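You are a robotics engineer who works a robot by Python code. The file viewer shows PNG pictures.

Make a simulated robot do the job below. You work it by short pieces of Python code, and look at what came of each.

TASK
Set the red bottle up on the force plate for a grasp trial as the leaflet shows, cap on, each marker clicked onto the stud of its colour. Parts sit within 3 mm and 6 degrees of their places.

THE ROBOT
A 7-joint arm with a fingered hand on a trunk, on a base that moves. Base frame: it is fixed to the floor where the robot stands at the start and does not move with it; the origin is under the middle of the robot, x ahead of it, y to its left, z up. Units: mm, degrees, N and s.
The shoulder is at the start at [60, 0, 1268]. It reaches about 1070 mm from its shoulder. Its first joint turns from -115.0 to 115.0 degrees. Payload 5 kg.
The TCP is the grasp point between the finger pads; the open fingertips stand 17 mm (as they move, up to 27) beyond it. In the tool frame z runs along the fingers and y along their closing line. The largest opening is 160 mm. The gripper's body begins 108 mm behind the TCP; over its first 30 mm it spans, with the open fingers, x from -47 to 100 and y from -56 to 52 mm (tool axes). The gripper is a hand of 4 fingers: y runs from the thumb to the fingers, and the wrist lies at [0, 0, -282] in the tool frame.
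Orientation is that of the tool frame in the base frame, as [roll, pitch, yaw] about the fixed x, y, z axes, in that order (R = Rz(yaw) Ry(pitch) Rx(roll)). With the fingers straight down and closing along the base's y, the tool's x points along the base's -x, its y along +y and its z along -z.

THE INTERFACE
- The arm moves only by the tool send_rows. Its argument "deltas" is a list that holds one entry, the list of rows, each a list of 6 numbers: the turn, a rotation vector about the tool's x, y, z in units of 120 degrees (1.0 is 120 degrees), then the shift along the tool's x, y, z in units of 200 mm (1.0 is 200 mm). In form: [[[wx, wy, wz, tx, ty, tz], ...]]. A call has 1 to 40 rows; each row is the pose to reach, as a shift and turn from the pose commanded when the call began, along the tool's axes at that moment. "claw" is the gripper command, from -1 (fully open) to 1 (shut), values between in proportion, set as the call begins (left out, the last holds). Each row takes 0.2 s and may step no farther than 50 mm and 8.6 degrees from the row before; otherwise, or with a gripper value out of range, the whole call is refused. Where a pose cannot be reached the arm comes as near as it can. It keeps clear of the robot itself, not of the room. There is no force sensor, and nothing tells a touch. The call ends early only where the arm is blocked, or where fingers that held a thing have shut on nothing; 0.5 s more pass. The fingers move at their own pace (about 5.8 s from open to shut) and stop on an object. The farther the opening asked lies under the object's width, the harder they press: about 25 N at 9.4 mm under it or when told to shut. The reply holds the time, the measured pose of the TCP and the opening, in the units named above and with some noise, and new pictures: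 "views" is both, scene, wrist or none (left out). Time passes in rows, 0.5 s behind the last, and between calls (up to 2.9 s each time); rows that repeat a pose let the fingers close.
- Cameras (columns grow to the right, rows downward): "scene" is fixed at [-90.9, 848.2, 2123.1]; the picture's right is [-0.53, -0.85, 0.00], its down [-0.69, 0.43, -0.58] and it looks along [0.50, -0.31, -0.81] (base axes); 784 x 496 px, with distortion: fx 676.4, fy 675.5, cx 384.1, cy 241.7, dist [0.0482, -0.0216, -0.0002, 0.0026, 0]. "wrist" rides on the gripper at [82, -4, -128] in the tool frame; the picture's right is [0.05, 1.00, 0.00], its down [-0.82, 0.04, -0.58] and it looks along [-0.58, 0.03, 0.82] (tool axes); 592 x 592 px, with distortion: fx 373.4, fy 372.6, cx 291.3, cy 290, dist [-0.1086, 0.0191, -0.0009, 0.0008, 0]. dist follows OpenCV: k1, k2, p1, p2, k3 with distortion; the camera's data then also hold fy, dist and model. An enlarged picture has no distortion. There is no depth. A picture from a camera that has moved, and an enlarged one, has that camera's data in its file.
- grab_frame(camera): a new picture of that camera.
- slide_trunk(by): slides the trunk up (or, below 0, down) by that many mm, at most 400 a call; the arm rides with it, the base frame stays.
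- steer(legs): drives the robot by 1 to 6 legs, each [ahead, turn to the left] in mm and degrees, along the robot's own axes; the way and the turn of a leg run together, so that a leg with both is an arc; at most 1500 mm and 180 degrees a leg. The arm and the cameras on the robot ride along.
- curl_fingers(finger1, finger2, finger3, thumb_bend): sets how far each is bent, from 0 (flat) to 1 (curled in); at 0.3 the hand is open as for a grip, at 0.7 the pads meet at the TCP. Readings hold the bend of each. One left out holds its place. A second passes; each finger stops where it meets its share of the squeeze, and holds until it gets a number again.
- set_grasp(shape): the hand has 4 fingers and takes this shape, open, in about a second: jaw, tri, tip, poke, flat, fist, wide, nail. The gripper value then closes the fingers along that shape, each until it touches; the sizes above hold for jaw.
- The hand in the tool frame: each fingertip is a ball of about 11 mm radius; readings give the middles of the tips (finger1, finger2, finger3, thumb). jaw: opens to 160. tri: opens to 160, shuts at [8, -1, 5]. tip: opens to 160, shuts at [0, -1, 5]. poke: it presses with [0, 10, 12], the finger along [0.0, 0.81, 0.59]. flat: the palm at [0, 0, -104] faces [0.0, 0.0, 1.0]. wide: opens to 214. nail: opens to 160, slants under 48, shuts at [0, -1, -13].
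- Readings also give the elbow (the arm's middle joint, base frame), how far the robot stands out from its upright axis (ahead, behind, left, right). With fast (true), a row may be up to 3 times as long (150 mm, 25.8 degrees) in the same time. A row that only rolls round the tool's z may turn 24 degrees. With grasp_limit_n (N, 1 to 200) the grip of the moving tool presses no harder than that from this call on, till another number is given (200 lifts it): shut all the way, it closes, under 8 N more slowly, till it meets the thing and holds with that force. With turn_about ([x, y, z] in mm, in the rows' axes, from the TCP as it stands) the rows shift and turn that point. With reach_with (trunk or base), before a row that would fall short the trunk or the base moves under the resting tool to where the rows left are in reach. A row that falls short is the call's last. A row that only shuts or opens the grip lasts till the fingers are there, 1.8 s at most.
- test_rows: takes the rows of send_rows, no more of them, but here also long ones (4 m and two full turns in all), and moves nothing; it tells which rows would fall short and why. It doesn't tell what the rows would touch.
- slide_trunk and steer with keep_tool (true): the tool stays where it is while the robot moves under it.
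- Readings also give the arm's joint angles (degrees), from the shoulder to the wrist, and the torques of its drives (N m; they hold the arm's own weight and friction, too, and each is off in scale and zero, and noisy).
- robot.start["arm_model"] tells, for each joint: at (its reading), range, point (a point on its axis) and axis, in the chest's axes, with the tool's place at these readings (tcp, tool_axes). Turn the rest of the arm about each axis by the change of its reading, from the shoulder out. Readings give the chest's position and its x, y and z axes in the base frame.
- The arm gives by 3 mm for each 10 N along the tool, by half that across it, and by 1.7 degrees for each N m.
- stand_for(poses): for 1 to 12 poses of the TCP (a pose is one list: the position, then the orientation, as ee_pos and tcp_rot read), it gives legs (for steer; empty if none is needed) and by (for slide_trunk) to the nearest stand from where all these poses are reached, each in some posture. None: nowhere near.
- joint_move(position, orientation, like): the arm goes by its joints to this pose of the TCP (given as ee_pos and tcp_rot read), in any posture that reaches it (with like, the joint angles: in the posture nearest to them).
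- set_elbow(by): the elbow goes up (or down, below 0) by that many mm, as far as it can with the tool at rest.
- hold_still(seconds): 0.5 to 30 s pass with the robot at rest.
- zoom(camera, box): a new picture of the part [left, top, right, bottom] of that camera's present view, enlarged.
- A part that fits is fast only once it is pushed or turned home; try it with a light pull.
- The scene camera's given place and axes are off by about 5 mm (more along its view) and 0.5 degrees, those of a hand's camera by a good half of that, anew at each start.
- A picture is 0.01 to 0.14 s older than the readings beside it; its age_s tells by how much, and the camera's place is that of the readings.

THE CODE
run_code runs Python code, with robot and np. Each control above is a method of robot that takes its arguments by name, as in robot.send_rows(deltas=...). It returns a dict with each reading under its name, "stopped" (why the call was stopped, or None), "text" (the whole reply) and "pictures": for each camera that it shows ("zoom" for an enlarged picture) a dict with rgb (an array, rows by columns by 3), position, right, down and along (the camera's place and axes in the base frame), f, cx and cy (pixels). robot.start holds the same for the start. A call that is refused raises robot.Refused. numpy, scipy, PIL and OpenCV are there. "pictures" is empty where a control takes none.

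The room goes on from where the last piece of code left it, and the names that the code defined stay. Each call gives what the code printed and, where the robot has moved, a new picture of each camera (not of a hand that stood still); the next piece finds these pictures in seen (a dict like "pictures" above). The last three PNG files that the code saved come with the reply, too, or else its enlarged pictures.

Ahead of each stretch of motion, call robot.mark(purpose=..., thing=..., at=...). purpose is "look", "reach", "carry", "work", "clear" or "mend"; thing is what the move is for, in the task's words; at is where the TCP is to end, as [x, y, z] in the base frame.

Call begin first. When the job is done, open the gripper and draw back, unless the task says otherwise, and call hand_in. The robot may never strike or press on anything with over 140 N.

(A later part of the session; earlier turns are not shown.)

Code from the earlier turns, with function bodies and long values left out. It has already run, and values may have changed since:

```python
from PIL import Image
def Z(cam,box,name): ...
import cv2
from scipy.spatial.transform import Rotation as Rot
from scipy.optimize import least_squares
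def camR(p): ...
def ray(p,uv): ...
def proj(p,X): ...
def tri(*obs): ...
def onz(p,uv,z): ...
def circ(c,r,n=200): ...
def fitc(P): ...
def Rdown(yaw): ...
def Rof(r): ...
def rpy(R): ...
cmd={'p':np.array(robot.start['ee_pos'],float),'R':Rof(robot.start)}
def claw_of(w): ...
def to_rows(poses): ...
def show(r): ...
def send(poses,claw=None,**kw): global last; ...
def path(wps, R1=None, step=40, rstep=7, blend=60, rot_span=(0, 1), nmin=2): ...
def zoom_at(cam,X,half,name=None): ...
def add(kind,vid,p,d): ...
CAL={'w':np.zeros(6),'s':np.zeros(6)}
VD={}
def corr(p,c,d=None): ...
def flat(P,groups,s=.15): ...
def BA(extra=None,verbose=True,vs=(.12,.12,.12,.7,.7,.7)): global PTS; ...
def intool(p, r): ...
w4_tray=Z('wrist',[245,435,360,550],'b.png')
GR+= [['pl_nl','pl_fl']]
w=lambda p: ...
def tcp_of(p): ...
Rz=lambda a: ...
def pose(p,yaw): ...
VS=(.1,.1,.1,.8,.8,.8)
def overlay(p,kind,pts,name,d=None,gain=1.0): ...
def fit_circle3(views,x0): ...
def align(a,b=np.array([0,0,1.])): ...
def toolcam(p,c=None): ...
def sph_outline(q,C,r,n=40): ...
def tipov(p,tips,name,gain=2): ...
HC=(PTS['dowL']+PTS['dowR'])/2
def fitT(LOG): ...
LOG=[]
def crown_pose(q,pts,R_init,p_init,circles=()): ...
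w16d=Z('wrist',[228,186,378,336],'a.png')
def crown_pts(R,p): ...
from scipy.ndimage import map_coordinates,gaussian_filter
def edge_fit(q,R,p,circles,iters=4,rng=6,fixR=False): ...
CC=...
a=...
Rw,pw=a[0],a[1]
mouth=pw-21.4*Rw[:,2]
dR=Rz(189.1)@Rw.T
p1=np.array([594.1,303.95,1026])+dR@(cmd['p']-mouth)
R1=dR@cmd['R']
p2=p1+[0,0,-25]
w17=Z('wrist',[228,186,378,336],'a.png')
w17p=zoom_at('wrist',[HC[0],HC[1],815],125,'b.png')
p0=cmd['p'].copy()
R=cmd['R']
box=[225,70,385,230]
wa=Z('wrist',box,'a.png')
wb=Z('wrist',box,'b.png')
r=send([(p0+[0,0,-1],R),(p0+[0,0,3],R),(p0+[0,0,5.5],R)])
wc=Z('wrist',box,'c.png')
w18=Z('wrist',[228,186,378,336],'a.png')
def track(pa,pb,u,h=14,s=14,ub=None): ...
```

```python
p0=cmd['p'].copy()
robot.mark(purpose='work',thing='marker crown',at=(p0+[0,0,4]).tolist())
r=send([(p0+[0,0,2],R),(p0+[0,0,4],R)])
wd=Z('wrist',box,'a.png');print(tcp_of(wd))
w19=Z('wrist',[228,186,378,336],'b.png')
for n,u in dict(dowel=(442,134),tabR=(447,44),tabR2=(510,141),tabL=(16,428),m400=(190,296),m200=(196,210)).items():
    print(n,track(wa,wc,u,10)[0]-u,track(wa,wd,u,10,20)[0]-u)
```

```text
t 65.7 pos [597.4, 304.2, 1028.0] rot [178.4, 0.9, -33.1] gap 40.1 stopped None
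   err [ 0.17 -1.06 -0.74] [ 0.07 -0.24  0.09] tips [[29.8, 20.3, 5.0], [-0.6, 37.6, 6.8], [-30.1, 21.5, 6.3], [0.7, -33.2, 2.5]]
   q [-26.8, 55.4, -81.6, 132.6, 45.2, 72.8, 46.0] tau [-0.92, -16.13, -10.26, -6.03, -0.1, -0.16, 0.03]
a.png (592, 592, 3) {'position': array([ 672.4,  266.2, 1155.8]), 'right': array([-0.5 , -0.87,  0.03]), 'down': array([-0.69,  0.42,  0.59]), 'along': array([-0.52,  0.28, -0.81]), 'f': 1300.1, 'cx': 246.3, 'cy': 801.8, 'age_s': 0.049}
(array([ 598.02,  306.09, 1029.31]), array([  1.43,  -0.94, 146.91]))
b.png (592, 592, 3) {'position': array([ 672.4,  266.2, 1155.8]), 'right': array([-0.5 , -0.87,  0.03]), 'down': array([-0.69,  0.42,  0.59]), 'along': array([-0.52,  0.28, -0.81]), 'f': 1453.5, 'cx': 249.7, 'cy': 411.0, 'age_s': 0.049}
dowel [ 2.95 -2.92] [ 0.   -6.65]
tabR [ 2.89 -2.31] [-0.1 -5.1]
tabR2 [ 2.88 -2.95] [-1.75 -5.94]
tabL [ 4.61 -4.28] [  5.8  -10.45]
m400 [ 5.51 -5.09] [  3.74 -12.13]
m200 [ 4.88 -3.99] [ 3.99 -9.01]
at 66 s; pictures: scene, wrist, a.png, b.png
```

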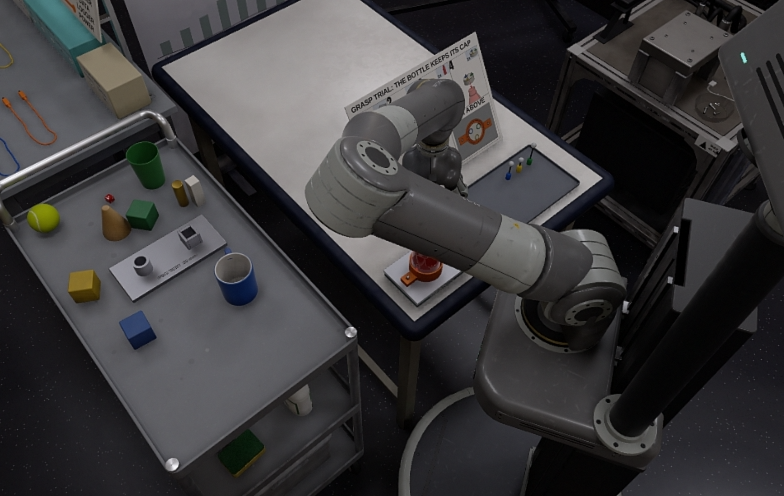

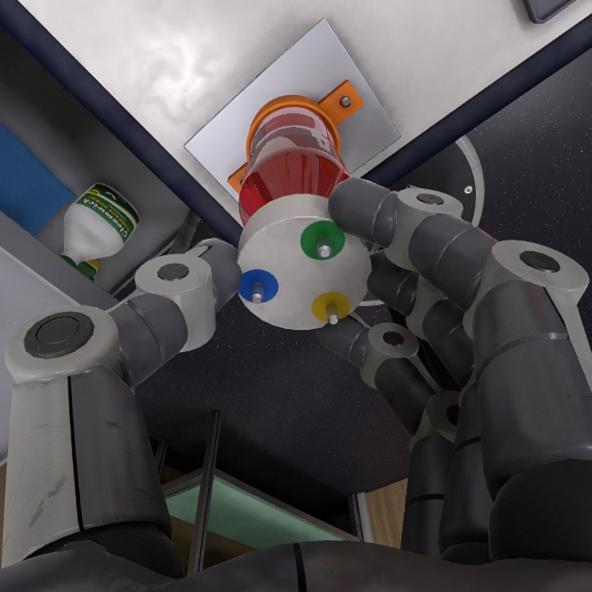

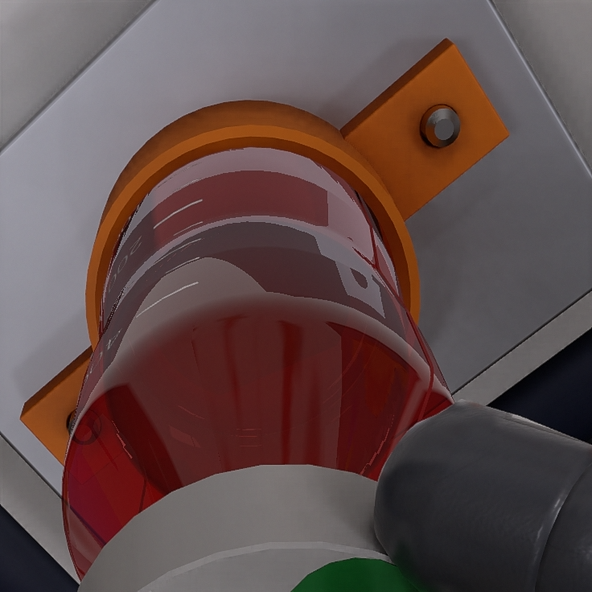

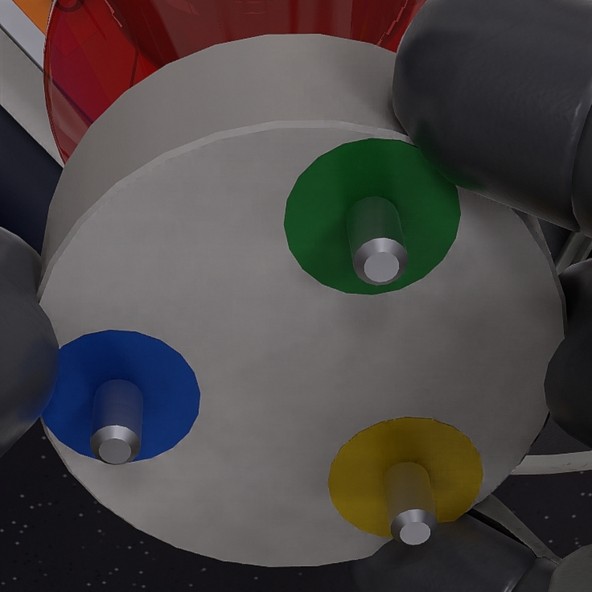

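```python
pz=lambda z:(np.array([597.4,305.2,z]),R)
robot.mark(purpose='work',thing='marker crown',at=[597.4,305.2,1021])
r=send([pz(z) for z in (1035,1041,1036,1030,1025,1021,1017,1013,1010,1009)])
we=Z('wrist',box,'a.png');print(tcp_of(we))
w20=Z('wrist',[228,186,378,336],'b.png')
for n,u in dict(dowel=(442,134),tabR=(447,44),tabR2=(510,141),tabL=(16,428),m400=(190,296),m200=(196,210)).items():
    print(n,track(wa,wb,u,10)[0]-u,track(wa,we,u,10,20)[0]-u)
```

```text
t 67.7 pos [596.8, 306.4, 1019.7] rot [178.5, 0.8, -33.1] gap 40.8 stopped None
   err [-0.6  1.2 10.7] [ 0.1  -0.38  0.09] tips [[29.5, 19.9, 4.2], [-0.2, 37.7, 6.3], [-30.2, 20.9, 4.7], [0.0, -32.6, 3.4]]
   q [-26.0, 56.8, -80.5, 132.5, 47.0, 72.8, 45.2] tau [0.44, -10.46, -1.43, -1.41, 0.42, -0.44, -0.02]
a.png (592, 592, 3) {'position': array([ 671.6,  265.9, 1146.3]), 'right': array([-0.5 , -0.87,  0.03]), 'down': array([-0.69,  0.42,  0.59]), 'along': array([-0.52,  0.28, -0.81]), 'f': 1300.1, 'cx': 246.3, 'cy': 801.8, 'age_s': 0.026}
(array([ 597.83,  305.43, 1019.34]), array([  1.39,  -0.62, 146.95]))
b.png (592, 592, 3) {'position': array([ 671.6,  265.9, 1146.3]), 'right': array([-0.5 , -0.87,  0.03]), 'down': array([-0.69,  0.42,  0.59]), 'along': array([-0.52,  0.28, -0.81]), 'f': 1453.5, 'cx': 249.7, 'cy': 411.0, 'age_s': 0.026}
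dowel [1.08 5.28] [4.77 6.6 ]
tabR [1.26 5.3 ] [4.99 6.15]
tabR2 [1.31 5.32] [5.4  6.46]
tabL [0.55 4.74] [2.99 7.04]
m400 [1.25 4.09] [5.94 5.96]
m200 [-0.1   4.91] [4.17 5.98]
at 68 s; pictures: scene, wrist, a.png, b.png
```

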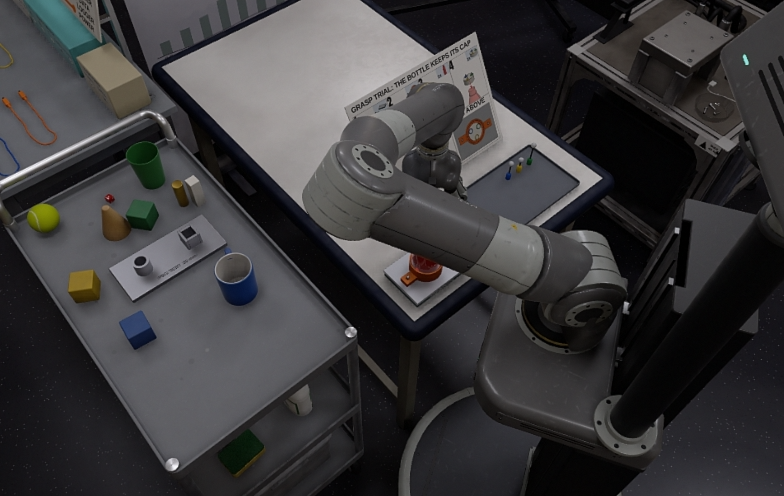

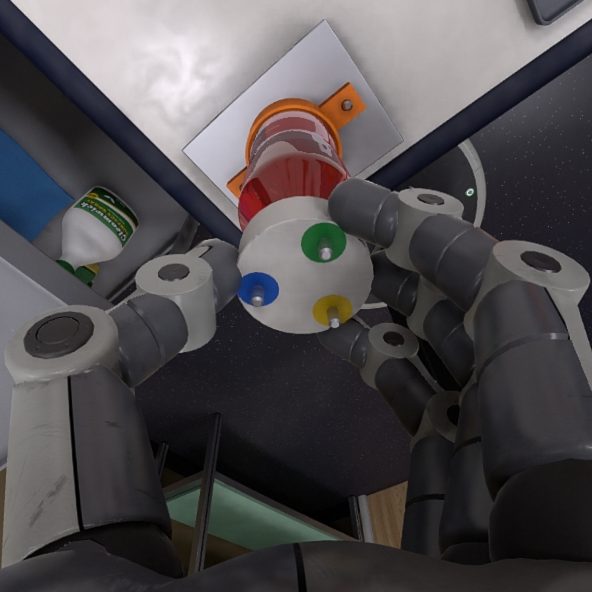

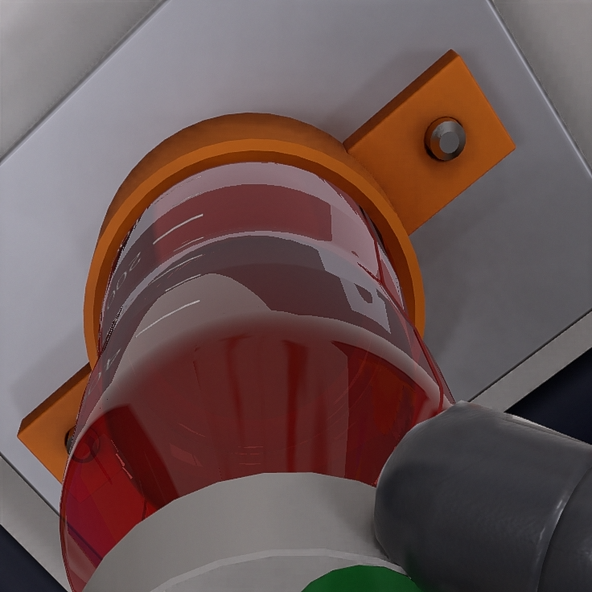

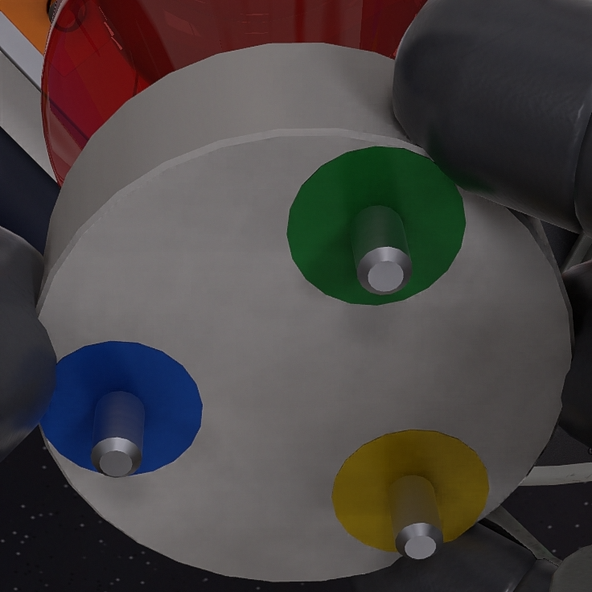

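```python
robot.mark(purpose='work',thing='marker crown',at=[597.4,305.2,1025])
r=send([pz(z) for z in (1014,1019,1022.5,1025)])
wf=Z('wrist',box,'a.png');print(tcp_of(wf))
w21=Z('wrist',[228,186,378,336],'b.png')
for n,u in dict(dowel=(442,134),tabR=(447,44),tabR2=(510,141),tabL=(16,428),m400=(190,296),m200=(196,210)).items():
    print(n,track(wa,wc,u,10)[0]-u,track(wa,we,u,10,20)[0]-u,track(wa,wf,u,10,20)[0]-u)
Ri,pi_=R1.T@Rz(189.1),R1.T@(np.array([594.1,303.95,1047.4])-p1)
for nm,pic in (('free',w16d),('a',w17),('c',w18),('d',w19),('e',w20),('f',w21)):
    a=edge_fit(toolcam(pic),Ri,pi_,CC,iters=6,rng=14);Ri,pi_=a[0],a[1]
    print(nm,a[1],(R1@a[0])[:,2]*57.3,Rot.from_matrix(R1@a[0]).as_euler('xyz',degrees=True)[2],a[2:])
```

```text
t 68.8 pos [597.4, 306.4, 1024.4] rot [178.4, 0.9, -32.9] gap 40.6 stopped None
   err [ 0.   1.2 -0.6] [ 0.08 -0.24  0.29] tips [[30.1, 20.3, 5.0], [0.2, 38.0, 7.0], [-30.0, 22.0, 5.7], [0.0, -32.6, 3.4]]
   q [-26.6, 56.1, -81.4, 132.6, 45.8, 73.2, 45.5] tau [-0.96, -16.07, -10.58, -6.33, -0.08, -0.14, 0.09]
a.png (592, 592, 3) {'position': array([ 672.9,  266.4, 1151.2]), 'right': array([-0.5 , -0.87,  0.03]), 'down': array([-0.69,  0.42,  0.59]), 'along': array([-0.52,  0.28, -0.81]), 'f': 1300.1, 'cx': 246.3, 'cy': 801.8, 'age_s': 0.056}
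(array([ 598.61,  305.91, 1024.53]), array([  1.53,  -0.82, 146.94]))
b.png (592, 592, 3) {'position': array([ 672.9,  266.4, 1151.2]), 'right': array([-0.5 , -0.87,  0.03]), 'down': array([-0.69,  0.42,  0.59]), 'along': array([-0.52,  0.28, -0.81]), 'f': 1453.5, 'cx': 249.7, 'cy': 411.0, 'age_s': 0.056}
dowel [ 2.95 -2.92] [4.77 6.6 ] [ 3.68 -3.14]
tabR [ 2.89 -2.31] [4.99 6.15] [ 3.38 -2.14]
tabR2 [ 2.88 -2.95] [5.4  6.46] [ 3.29 -2.72]
tabL [ 4.61 -4.28] [2.99 7.04] [ 5.49 -4.29]
m400 [ 5.51 -5.09] [5.94 5.96] [ 7.2 -4.9]
m200 [ 4.88 -3.99] [4.17 5.98] [ 5.41 -3.88]
free [-0.28  3.3  -1.56] [ 0.15 -0.08 57.3 ] -170.72344420613973 (np.float64(0.6527957585069312), 312)
a [-0.32  3.21 -2.23] [ 0.43  0.08 57.3 ] -170.69674783547492 (np.float64(0.6558907092587074), 315)
c [-0.34  3.91 -2.  ] [-0.1   0.16 57.3 ] -170.63012898189032 (np.float64(0.683499211291544), 309)
d [-0.36  3.91 -1.98] [-0.12  0.14 57.3 ] -170.63165723248676 (np.float64(0.6645602750701641), 313)
e [-0.27  4.2  -4.23] [ 0.69 -0.09 57.3 ] -170.52818907316524 (np.float64(0.7178925261922278), 320)
f [-0.24  4.42 -2.71] [ 0.7  0.  57.3] -170.44587550630794 (np.float64(0.6405244684020155), 311)
at 69 s; pictures: scene, wrist, a.png, b.png
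```

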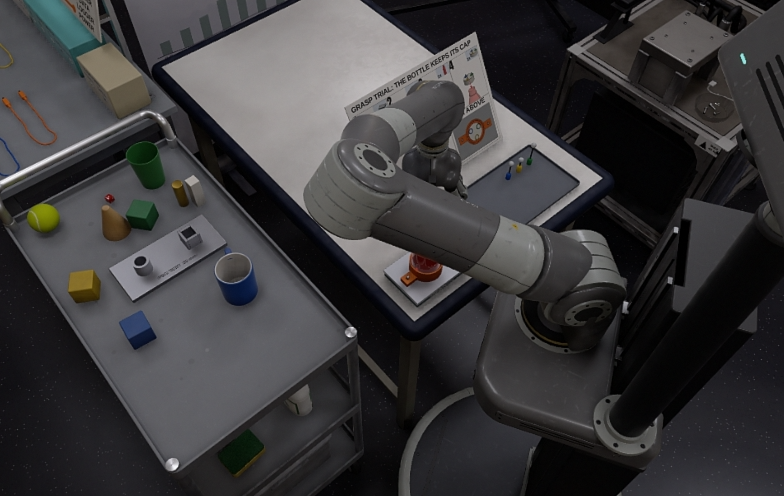

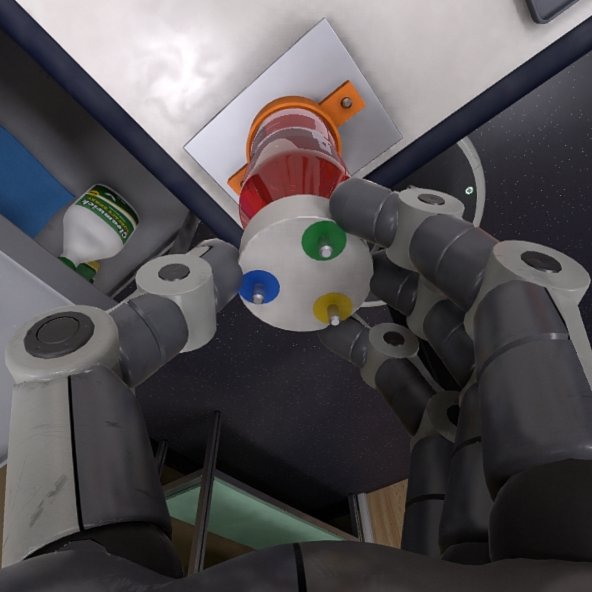

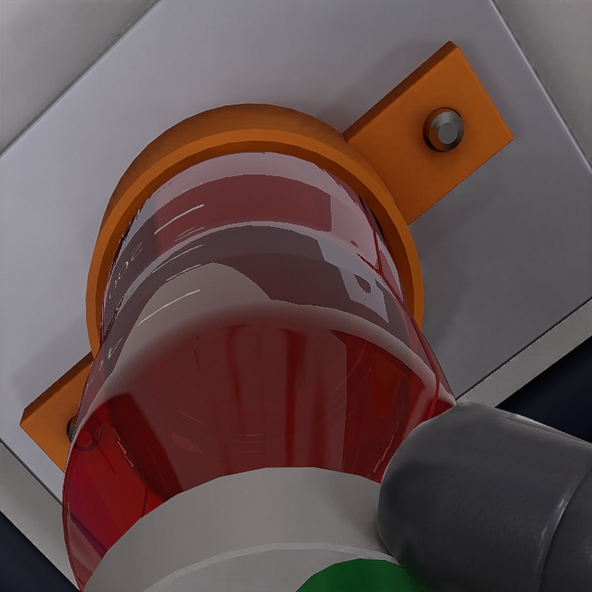

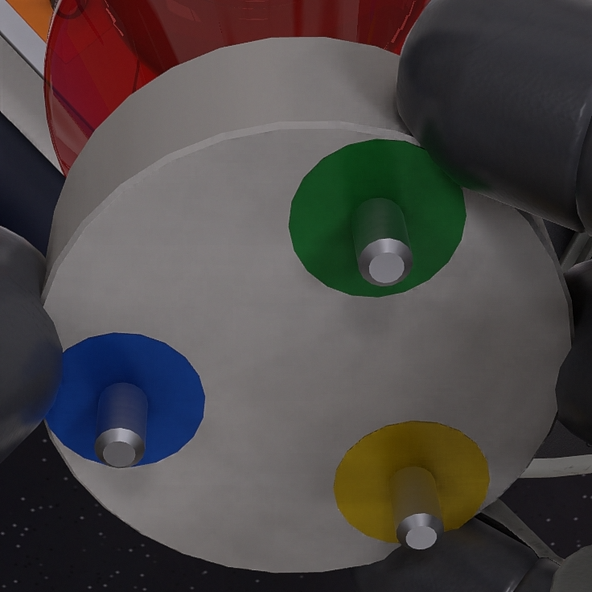

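```python
robot.mark(purpose='work',thing='marker crown',at=[597.4,305.2,1021])
r=send([pz(1022),pz(1020)])
robot.mark(purpose='clear',thing='marker crown',at=[615,235,1095])
r=send([pz(1020)],claw=claw_of(72))
wg=Z('wrist',[228,186,378,336],'a.png')
wgp=zoom_at('wrist',[HC[0],HC[1],815],130,'b.png')
a=edge_fit(toolcam(wg),Ri,pi_,CC,iters=7,rng=18);print(a[1],(R1@a[0])[:,2]*57.3,Rot.from_matrix(R1@a[0]).as_euler('xyz',degrees=True)[2],a[2:],cmd['p']+R1@a[1])
# marker sizes from earlier views
q=corr(w4_tray,CAL['w'],VD[4])
def onaxis(q,u,xy):
    o,d=ray(q,u);t=((np.array(xy[:2])-o[:2])@d[:2])/(d[:2]@d[:2]);X=o+t*d;return X[2],np.linalg.norm(X[:2]-xy[:2])
for u in [(445.5,158),(496,157),(451,226),(503,225),(479,238),(466,398),(527,398)]:print(u,onaxis(q,u,PTS['ball_b']))
```

```text
t 69.5 pos [598.0, 305.7, 1021.3] rot [178.4, 0.8, -32.9] gap 40.6 stopped None
   err [0.6 0.5 1.3] [ 0.02 -0.32  0.29] tips [[30.1, 20.3, 5.0], [0.2, 38.0, 7.0], [-30.0, 22.0, 5.7], [0.0, -32.6, 3.4]]
   q [-26.4, 56.4, -80.9, 132.6, 46.6, 72.9, 45.3] tau [-0.67, -15.26, -8.79, -4.95, 0.06, -0.25, 0.01]
t 70.9 pos [598.2, 305.0, 1020.0] rot [178.4, 0.9, -32.9] gap 71.7 stopped None
   err [ 0.8 -0.2  0. ] [ 0.08 -0.24  0.29] tips [[30.4, 46.0, 5.5], [0.5, 46.8, 7.3], [-30.2, 46.9, 6.5], [-0.4, -48.7, 3.7]]
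   q [-26.2, 56.5, -80.6, 132.7, 46.8, 72.8, 45.2] tau [-0.67, -15.48, -9.74, -5.49, -0.08, -0.25, 0.04]
a.png (592, 592, 3) {'position': array([ 672.6,  267.3, 1146.1]), 'right': array([-0.5 , -0.87,  0.03]), 'down': array([-0.69,  0.42,  0.59]), 'along': array([-0.52,  0.28, -0.81]), 'f': 1453.5, 'cx': 249.7, 'cy': 411.0, 'age_s': 0.05}
[-0.73  4.77 -4.86] [ 0.26  0.14 57.3 ] -170.05347583650124 (np.float64(0.7032102137688121), 338) [ 594.34  301.69 1025.02]
(445.5, 158) (np.float64(785.5428843145559), np.float64(6.260158158229024))
(496, 157) (np.float64(786.2527739313621), np.float64(6.681426418122912))
(451, 226) (np.float64(802.9034704346549), np.float64(6.586986181866663))
(503, 225) (np.float64(803.5463973800709), np.float64(6.3159959456838495))
(479, 238) (np.float64(806.2594126882101), np.float64(0.02420665412710793))
(466, 398) (np.float64(842.2664020990273), np.float64(7.077501648365499))
(527, 398) (np.float64(843.0599598078657), np.float64(6.895504558551145))
at 71 s; pictures: scene, wrist, a.png, b.png
```

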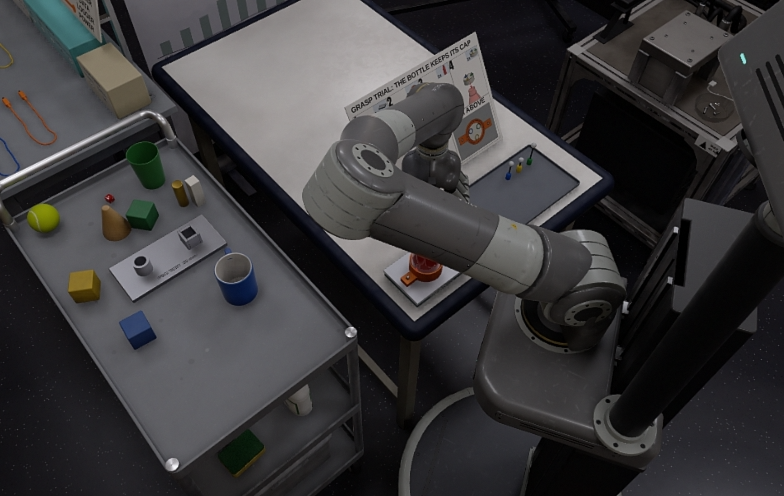

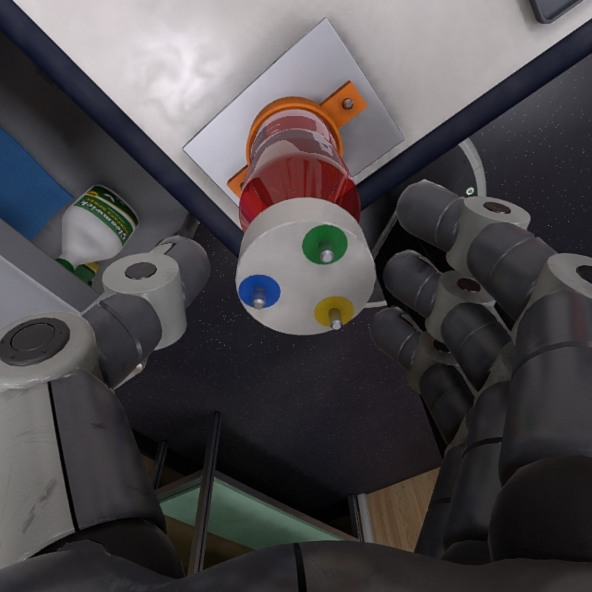

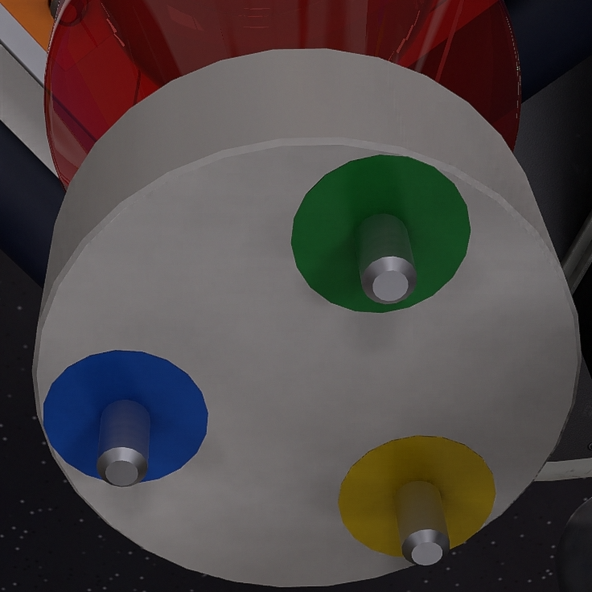

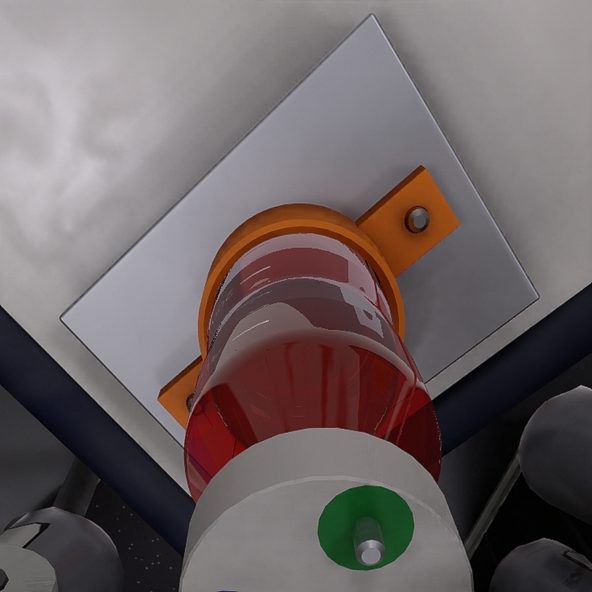

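```python
add('w',22,wgp,{'pl_fr':(373,13),'pl_fl':(60,318),'pl_nr':(540,297),'dowR':(419.5,221.5)})
add('w',22,wg,{'c1_b':(122,473),'c1_g':(390.5,286),'c1_y':(426.5,553)})
print(fitT(LOG))
robot.mark(purpose='clear',thing='marker crown',at=[612,260,1085])
r=send(path([[597.5,305,1075],[612,260,1085]],Rdown(140),step=30,blend=25,rot_span=(.4,1)))
robot.mark(purpose='reach',thing='blue marker',at=[728.7,-45.2,805])
r=robot.set_grasp(shape='tip');show(r);print(r['bend'])
Rm=Rdown(99)
hov=np.r_[PTS['ball_b'][:2],880]
ps=path([[715,-20,1010],hov+[0,0,45],hov],Rm,step=26,blend=70)
print(len(ps),robot.test_rows(deltas=[to_rows(ps+[(hov-[0,0,75],Rm)])])['text'])
```

```text
[ 0.03 -0.19  0.06 -0.41  0.55  0.58] 0.9272621580156799
(array([ 0.03, -0.19,  0.06, -0.41,  0.55,  0.58]), array([600., 300., 950.]))
t 72.4 pos [611.6, 260.7, 1086.0] rot [-179.9, 0.1, -40.1] gap 71.5 stopped None
   err [-0.4  0.7  1. ] [ 0.14  0.01 -0.1 ] tips [[30.4, 46.0, 5.5], [0.5, 46.8, 7.3], [-30.4, 46.0, 5.3], [-0.4, -48.7, 3.7]]
   q [-22.8, 51.4, -89.0, 129.3, 36.7, 78.0, 48.5] tau [-0.84, -13.87, -10.24, -7.64, 0.1, -0.22, 0.08]
t 73.3 pos [611.5, 260.6, 1085.9] rot [180.0, 0.0, -40.1] gap 157.7 stopped None
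   err [-0.5  0.6  0.9] [-0.   0.  -0.1] tips [[30.0, 118.3, -9.8], [-0.5, 89.3, 5.6], [-29.5, 118.5, -9.4], [0.1, -88.6, 5.1]]
   q [-22.9, 51.5, -89.1, 129.3, 36.7, 78.0, 48.5] tau [-0.55, -14.05, -9.92, -7.93, -0.07, -0.22, 0.09]
[0.08, 0.31, 0.07, 0.32]
19 every row is in reach
fingertips at the last pose, as now bent (base frame): [[618.0, -93.0, 816.0], [642.0, -59.0, 800.0], [609.0, -34.0, 815.0], [818.0, -31.0, 801.0]]
at 73 s; pictures: scene, wrist
```

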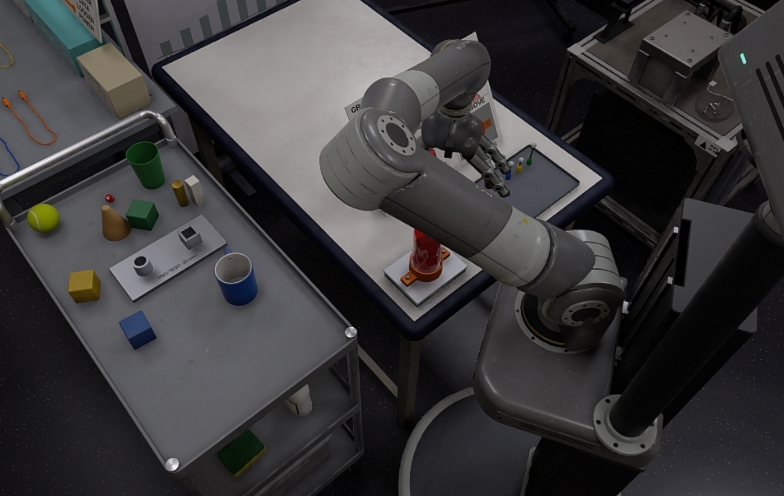

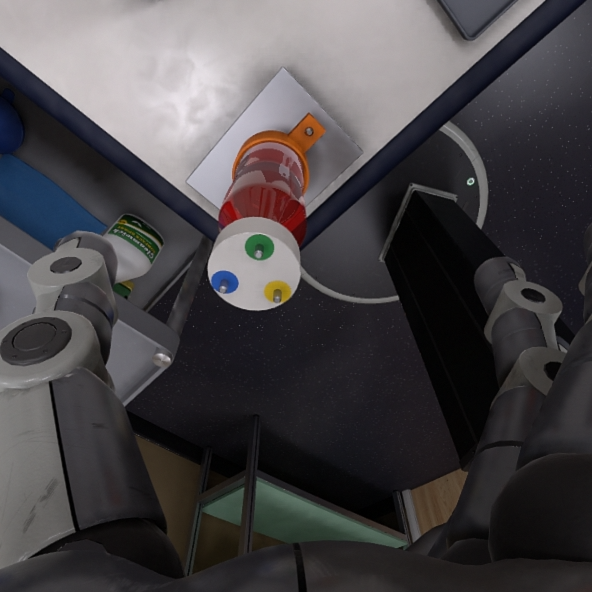

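```python
r=send(ps,claw=claw_of(30));r23=r
w23=zoom_at('wrist',PTS['ball_y']+[0,15,0],130,'a.png');LOG.append((tuple(cmd['p']),cmd['R'],r,w23))
w23f=Z('wrist',[200,180,400,380],'b.png')
s23=Z('scene',[405,183,455,233],'c.png')
print(tcp_of(w23))
```

```text
t 77.6 pos [730.0, -44.6, 881.3] rot [-179.8, 0.0, -81.0] gap 30.4 stopped None
   err [1.34 0.58 1.3 ] [ 0.03 -0.2  -0.  ] tips [[30.5, 124.9, -15.1], [-0.4, 25.4, 6.9], [-29.9, 124.6, -15.2], [0.7, -28.3, 3.5]]
   q [34.8, 83.1, -68.0, 85.4, 57.8, 81.4, 70.2] tau [-1.0, -27.72, -13.1, -2.76, 0.02, -0.27, -0.01]
b.png (592, 592, 3) {'position': array([ 746.9, -123.5, 1010.5]), 'right': array([-0.98, -0.21, -0.01]), 'down': array([-0.17,  0.8 ,  0.58]), 'along': array([-0.11,  0.56, -0.82]), 'f': 1084.2, 'cx': 270.2, 'cy': 325.7, 'age_s': 0.046}
c.png (501, 784, 3) {'position': array([ -90.9,  848.2, 2123.1]), 'right': array([-0.53, -0.85,  0.  ]), 'down': array([-0.69,  0.43, -0.58]), 'along': array([ 0.5 , -0.31, -0.81]), 'f': 6772.9, 'cx': -67.0, 'cy': 588.2, 'age_s': 0.052}
(array([731.33, -43.08, 882.38]), array([-0.47,  0.06, 98.9 ]))
at 78 s; pictures: scene, wrist, a.png, b.png, c.png
```

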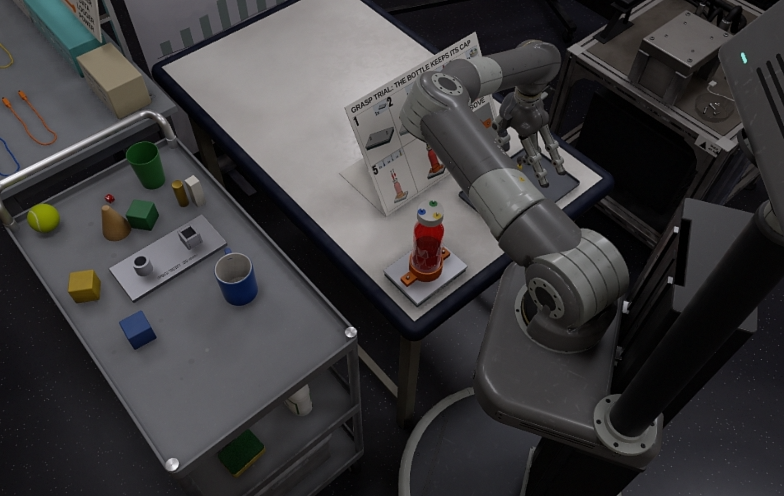

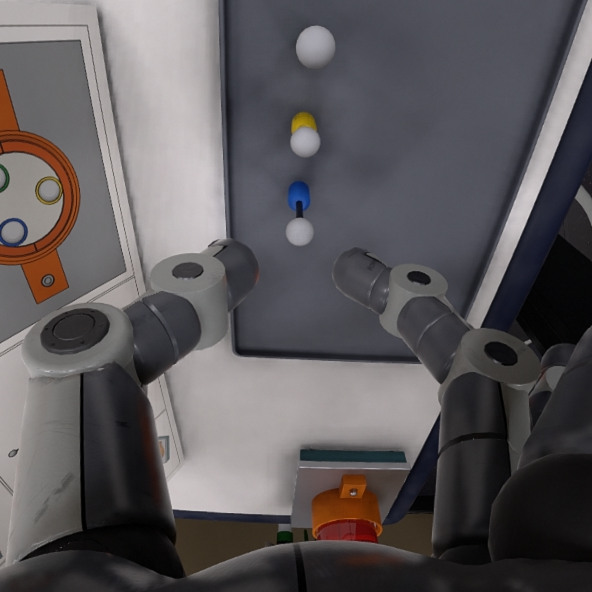

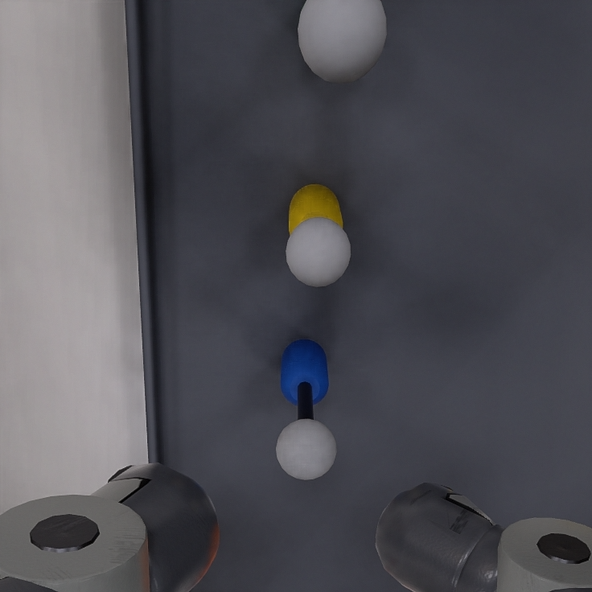

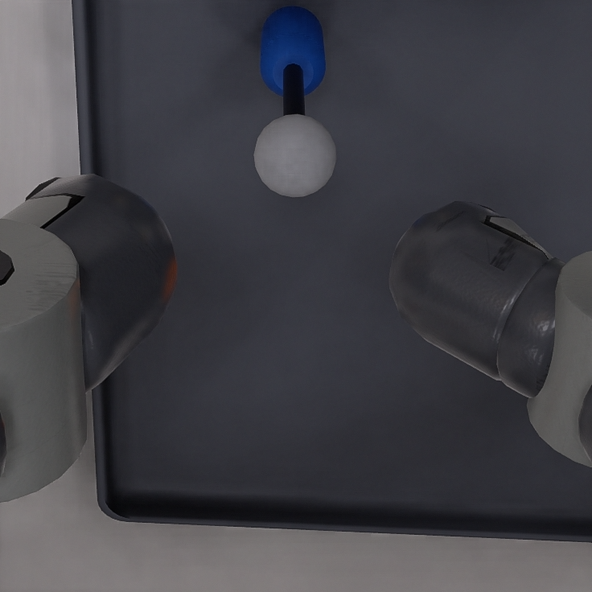

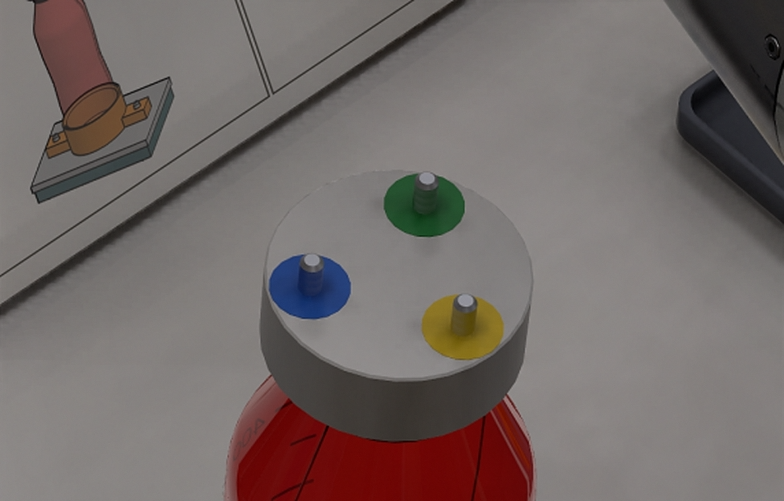

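```python
add('s',23,s23,{'c1_b':(312,261),'c1_g':(427,178.5),'c1_y':(466,301)})
add('w',23,w23,{'ball_y':(318.5,252)});add('w',23,w23f,{'ball_b':(295,155.5)})
GR.append(['c1_b','c1_g','c1_y'])
BA(lambda P:flat(P,GR),verbose=['dow','ball','c1'],vs=VS)
qt=toolcam(w23f)
def onx(q,u,x=0):
    o,d=ray(q,u);return o+d*(x-o[0])/d[0]
print('thumb',onx(qt,(177,268)),'finger',onx(qt,(389,275)))
def true_tool(pic,vid):
    q=corr(pic,CAL['w'],VD[vid]);t=toolcam(pic);R=camR(q)@camR(t).T;return np.array(q['position'])-R@t['position'],R
pT,RT=true_tool(w23,23);print(pT-cmd['p'],Rot.from_matrix(RT@cmd['R'].T).as_rotvec(degrees=True))
print('marker in tool',RT.T@(PTS['ball_b']-pT),RT.T@(np.r_[PTS['ball_b'][:2],786]-pT))
```

```text
wrist [-0.19  0.03 -0.24 -1.93 -1.62 -0.19] +- [0.05 0.06 0.07 0.36 1.58 2.21]
scene [-0.19  0.15 -0.47  3.48 -2.39 -6.34] +- [0.08 0.07 0.06 2.   2.6  2.98]
rms 0.7152065092245457 [('tabn1', 'w', 1, 3.0), ('dowL', 'w', 9, 2.6)]
view 0 [-0.06  0.05 -0.09 -0.07  0.02 -0.13]
view 1 [ 0.01 -0.02 -0.   -0.96 -0.8   0.46]
view 2 [ 0.01 -0.12 -0.03  1.12  0.16  0.75]
view 4 [ 0.07 -0.04 -0.07  1.05 -0.04  0.21]
view 5 [-0.01 -0.05 -0.05 -0.33  0.98 -0.46]
view 7 [-0.    0.    0.02  0.24 -0.02 -0.64]
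view 8 [ 0.02  0.02  0.11  0.58 -0.32 -0.39]
view 9 [ 0.03  0.08  0.04 -0.52 -0.13 -0.11]
view 11 [0.02 0.01 0.02 0.03 0.23 0.05]
view 13 [ 0.04  0.01 -0.01 -0.86  0.95 -0.01]
view 14 [-0.01 -0.   -0.03  0.08 -0.29 -1.1 ]
view 16 [-0.01  0.05  0.07 -0.37 -0.23  0.17]
view 17 [ 0.03 -0.02  0.05  0.36  0.27  0.6 ]
view 22 [-0.03  0.06 -0.03 -0.1   0.02  0.99]
view 23 [-0.03 -0.    0.02 -0.1  -0.56 -0.48]
ball_g [ 741.21 -123.8   857.05] [0.44 0.43 2.74]
ball_y [734.95 -84.38 829.06] [0.41 0.4  2.74]
ball_b [728.66 -44.95 842.91] [0.38 0.38 2.73]
dowL [585.05 357.66 827.27] [0.36 0.35 2.76]
dowR [602.55 247.51 827.37] [0.32 0.37 2.76]
c1_b [ 601.54  321.31 1034.42] [0.42 0.42 2.69]
c1_g [ 607.39  288.88 1034.46] [0.41 0.39 2.69]
c1_y [ 576.49  300.05 1034.43] [0.45 0.4  2.69]
thumb [  0.   -14.46   3.03] finger [ 0.   15.9   3.84]
[2.55 1.46 1.85] [-0.02 -0.48 -0.08]
marker in tool [ 0.75  3.03 38.92] [ 0.66  3.5  95.83]
at 78 s; pictures: none, as the robot has not moved
```

```python
cmd['p'],cmd['R']=pT,RT
ZT=786.1
GO=np.array([-0.4,0.6,19.3])
tgt=np.r_[PTS['ball_b'][:2],ZT]-Rm@GO
robot.mark(purpose='reach',thing='blue marker',at=tgt.tolist())
r=send(path([tgt+[0,0,60],tgt],Rm,step=18,blend=8,rot_span=(0,.4)),claw=claw_of(21));r24=r
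BOXM=[215,215,375,375]
w24=Z('wrist',BOXM,'a.png')
w24w=Z('wrist',[130,30,490,390],'b.png')
```

```text
t 79.2 pos [727.3, -47.4, 804.4] rot [179.6, -0.1, -80.9] gap 20.5 stopped None
   err [-2.01 -2.15 -1.  ] [-0.16  0.38  0.1 ] tips [[30.6, 123.3, -13.3], [-0.7, 21.1, 5.8], [-29.8, 123.1, -12.4], [-0.3, -22.2, 4.3]]
   q [36.9, 89.9, -64.2, 80.8, 63.6, 76.1, 72.8] tau [-0.67, -27.36, -12.55, -2.45, -0.03, -0.28, 0.06]
a.png (592, 592, 3) {'position': array([ 745.8, -125.7,  931.8]), 'right': array([-0.98, -0.21,  0.01]), 'down': array([-0.17,  0.8 ,  0.58]), 'along': array([-0.13,  0.56, -0.82]), 'f': 1364.4, 'cx': 282.3, 'cy': 277.1, 'age_s': 0.024}
b.png (592, 592, 3) {'position': array([ 745.8, -125.7,  931.8]), 'right': array([-0.98, -0.21,  0.01]), 'down': array([-0.17,  0.8 ,  0.58]), 'along': array([-0.13,  0.56, -0.82]), 'f': 566.7, 'cx': 264.4, 'cy': 431.5, 'age_s': 0.024}
at 79 s; pictures: scene, wrist, a.png, b.png
```

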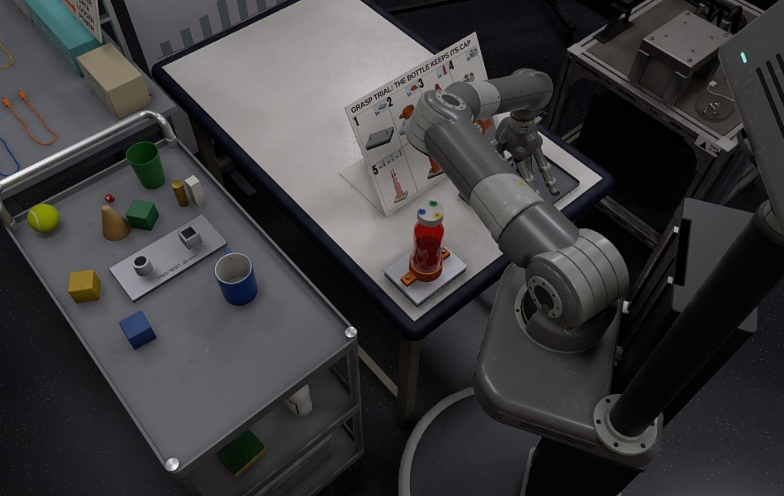

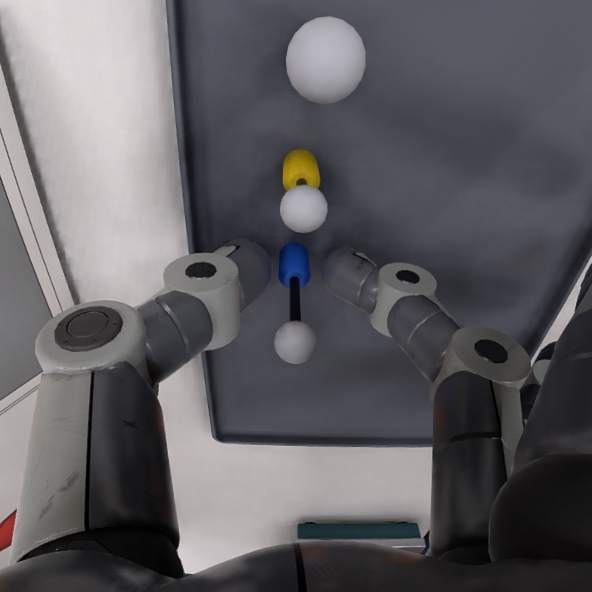

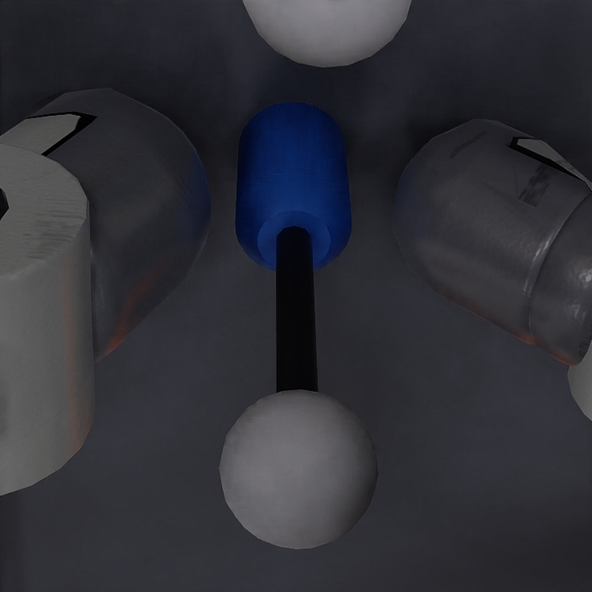

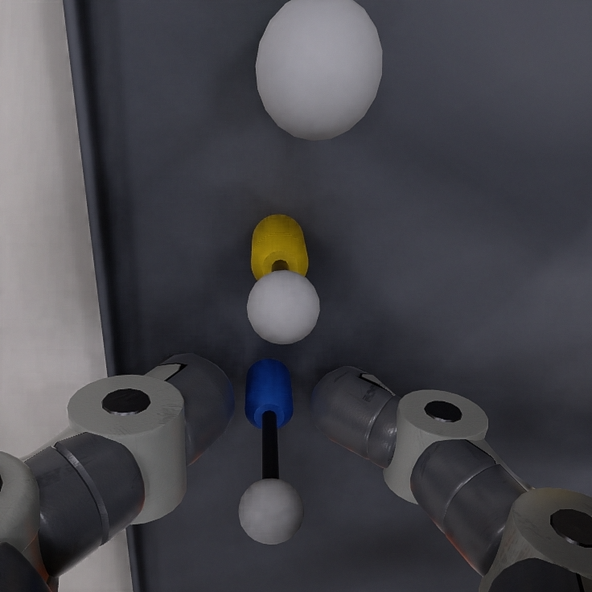

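```python
MH={k:PTS['ball_'+k][2]-ZT for k in 'ybg'};print(MH)
def marker_sil(q,base,ax,H):
    # model points on the marker's outline and their outward 3D normals
    o=np.array(q['position']);ax=ax/np.linalg.norm(ax)
    v=o-base;e1=v-ax*(v@ax);e1/=np.linalg.norm(e1);e2=np.cross(ax,e1);P=[];N=[]
    C=base+H*ax
    for X in sph_outline(q,C,6.97,61)[:-1]:P.append(X);N.append((X-C)/7)
    rad=lambda t:np.cos(np.radians(t))*e1+np.sin(np.radians(t))*e2
    for t in np.linspace(-80,80,33):P.append(base+6.47*rad(t));N.append(rad(t))
    for t in np.linspace(-130,130,27):P.append(base+20*ax+4.0*rad(t));N.append(rad(t))
    for t in (-150,-140,-130,-120,120,130,140,150):P.append(base+17.5*ax+6.47*rad(t));N.append(rad(t))
    T=[None]*len(P)
    for s in (-1,1):
        for h in np.linspace(1,7,4):P.append(base+h*ax+6.47*rad(s*85.5));N.append(rad(s*85.5))
        for h in np.linspace(23,H-15,8):P.append(base+h*ax+2*rad(s*88.6));N.append(rad(s*88.6))
    return np.array(P),np.array(N)
def marker_fit(pic,base,ax,H,rng=12,iters=7,name=None,q=None):
    q=toolcam(pic) if q is None else q
    im=[gaussian_filter(pic['rgb'][:,:,c].astype(float),.8) for c in range(3)]
    base=np.array(base,float);ax=np.array(ax,float)
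    for it in range(iters):
        P,N3=marker_sil(q,base,ax,H);uv=proj(q,P);n=proj(q,P+.1*N3)-uv
        t=np.roll(uv,-1,0)-np.roll(uv,1,0);n/=np.linalg.norm(n,axis=1)[:,None]
        U=[];I=[]
        for j,(u,m) in enumerate(zip(uv,n)):
            if min(u)<4 or u[0]>pic['rgb'].shape[1]-5 or u[1]>pic['rgb'].shape[0]-5:continue
            s=np.arange(-rng,rng+.01,.25);xy=u+s[:,None]*m
            v=np.array([map_coordinates(ch,[xy[:,1],xy[:,0]],order=1,mode='nearest') for ch in im]);g=np.linalg.norm(v[:,4:]-v[:,:-4],axis=0)
            i=np.argmax(g)
            if g[i]<2.5:continue
            wgt=np.clip(g-0.7*g[i],0,None)*(np.abs(np.arange(len(g))-i)<8)
            U.append(u+(s[2:-2]@wgt/wgt.sum())*m);I.append(j)
        U=np.array(U)
        f=lambda x:((proj(q,marker_sil(q,base+x[:3],ax+[x[3]/57,x[4]/57,0],H)[0][I])-U)*n[I]).sum(1)
        s=least_squares(f,np.zeros(5),loss='cauchy',f_scale=max(.8,rng/5));base=base+s.x[:3];ax=ax+[s.x[3]/57,s.x[4]/57,0];ax/=np.linalg.norm(ax);rng=max(3,rng*.7)
    if name:
        o=np.clip(pic['rgb']*1.5,0,255).astype(np.uint8).copy()
        for u in proj(q,marker_sil(q,base,ax,H)[0]):cv2.circle(o,(int(round(u[0])),int(round(u[1]))),1,(0,255,0),-1)
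        Image.fromarray(o).save(name)
    print('marker base',base,'tilt',ax[:2]*57.3,'ball',base+H*ax,'res',round(float(np.median(np.abs(s.fun))),2),len(I))
    return base,ax
mb,ma=marker_fit(w24,[-.4,-.2,19.3],[0,0,-1],MH['b'],name='a.png')
qt=toolcam(w24);print('thumb',onx(qt,(211,208)),'finger',onx(qt,(393,214)))
add('w',24,w24w,{'ball_y':(283,307),'ball_g':(319.5,66.5)});add('w',24,w24,{'ball_b':(298.5,469.5)})
```

```text
{'y': np.float64(42.96362281260053), 'b': np.float64(56.81011910265363), 'g': np.float64(70.95448190810657)}
marker base [-0.72 -0.02 18.21] tilt [0.33 0.23] ball [ -0.4    0.21 -38.6 ] res 0.3 151
thumb [ 0.   -9.26  2.75] finger [ 0.   11.41  3.31]
at 79 s; pictures: a.png
```

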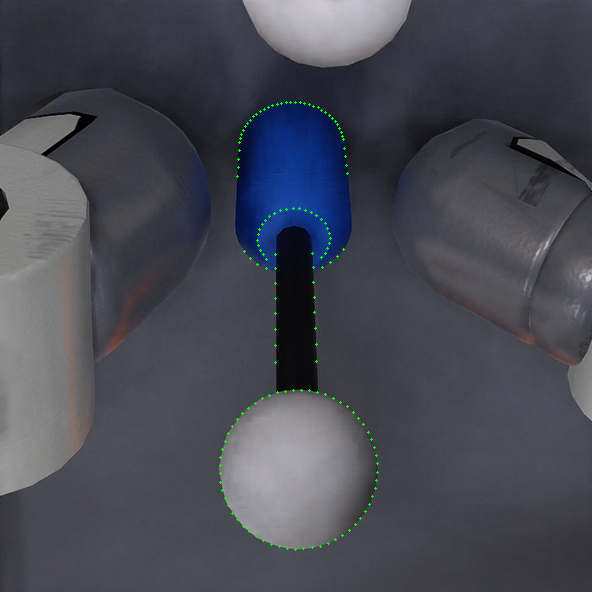

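```python
tgt=cmd['p']+Rm@np.array([0,-1.0,-0.6])
robot.mark(purpose='reach',thing='blue marker',at=tgt.tolist())
r=send([(tgt,Rm)])
r=send([(tgt,Rm)],claw=1,grasp_limit_n=7);r25=r
w25=Z('wrist',BOXM,'a.png')
mb,ma=marker_fit(w25,mb+[0,1,.6],ma,MH['b'],rng=20,name='b.png')
```

```text
t 79.9 pos [728.5, -47.1, 804.6] rot [179.6, -0.1, -80.9] gap 20.5 stopped None
   err [-1.8  -2.01 -1.4 ] [-0.16  0.38  0.1 ] tips [[30.6, 123.3, -13.3], [-0.7, 21.1, 5.8], [-29.8, 123.1, -12.4], [-0.3, -22.2, 4.3]]
   q [37.0, 89.9, -64.2, 80.6, 63.6, 76.1, 72.9] tau [-0.58, -27.99, -12.71, -1.49, -0.01, -0.24, -0.07]
t 81.2 pos [728.5, -47.0, 804.4] rot [179.6, -0.1, -80.9] gap 10.6 stopped None
   err [-1.8  -1.91 -1.6 ] [-0.16  0.38  0.1 ] tips [[29.9, 112.6, -3.3], [0.5, 13.9, 6.0], [-30.3, 111.6, -4.6], [0.0, -17.7, 4.0]]
   q [37.0, 89.9, -64.2, 80.7, 63.6, 76.1, 72.9] tau [-0.64, -27.87, -12.93, -1.45, -0.08, -0.19, -0.01]
a.png (592, 592, 3) {'position': array([ 746.7, -125.8,  931.1]), 'right': array([-0.98, -0.21,  0.01]), 'down': array([-0.17,  0.8 ,  0.58]), 'along': array([-0.12,  0.56, -0.82]), 'f': 1364.4, 'cx': 282.3, 'cy': 277.1, 'age_s': 0.035}
marker base [-1.25  0.43 17.37] tilt [0.39 1.3 ] ball [ -0.86   1.72 -39.42] res 0.24 141
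at 81 s; pictures: scene, wrist, a.png, b.png
```

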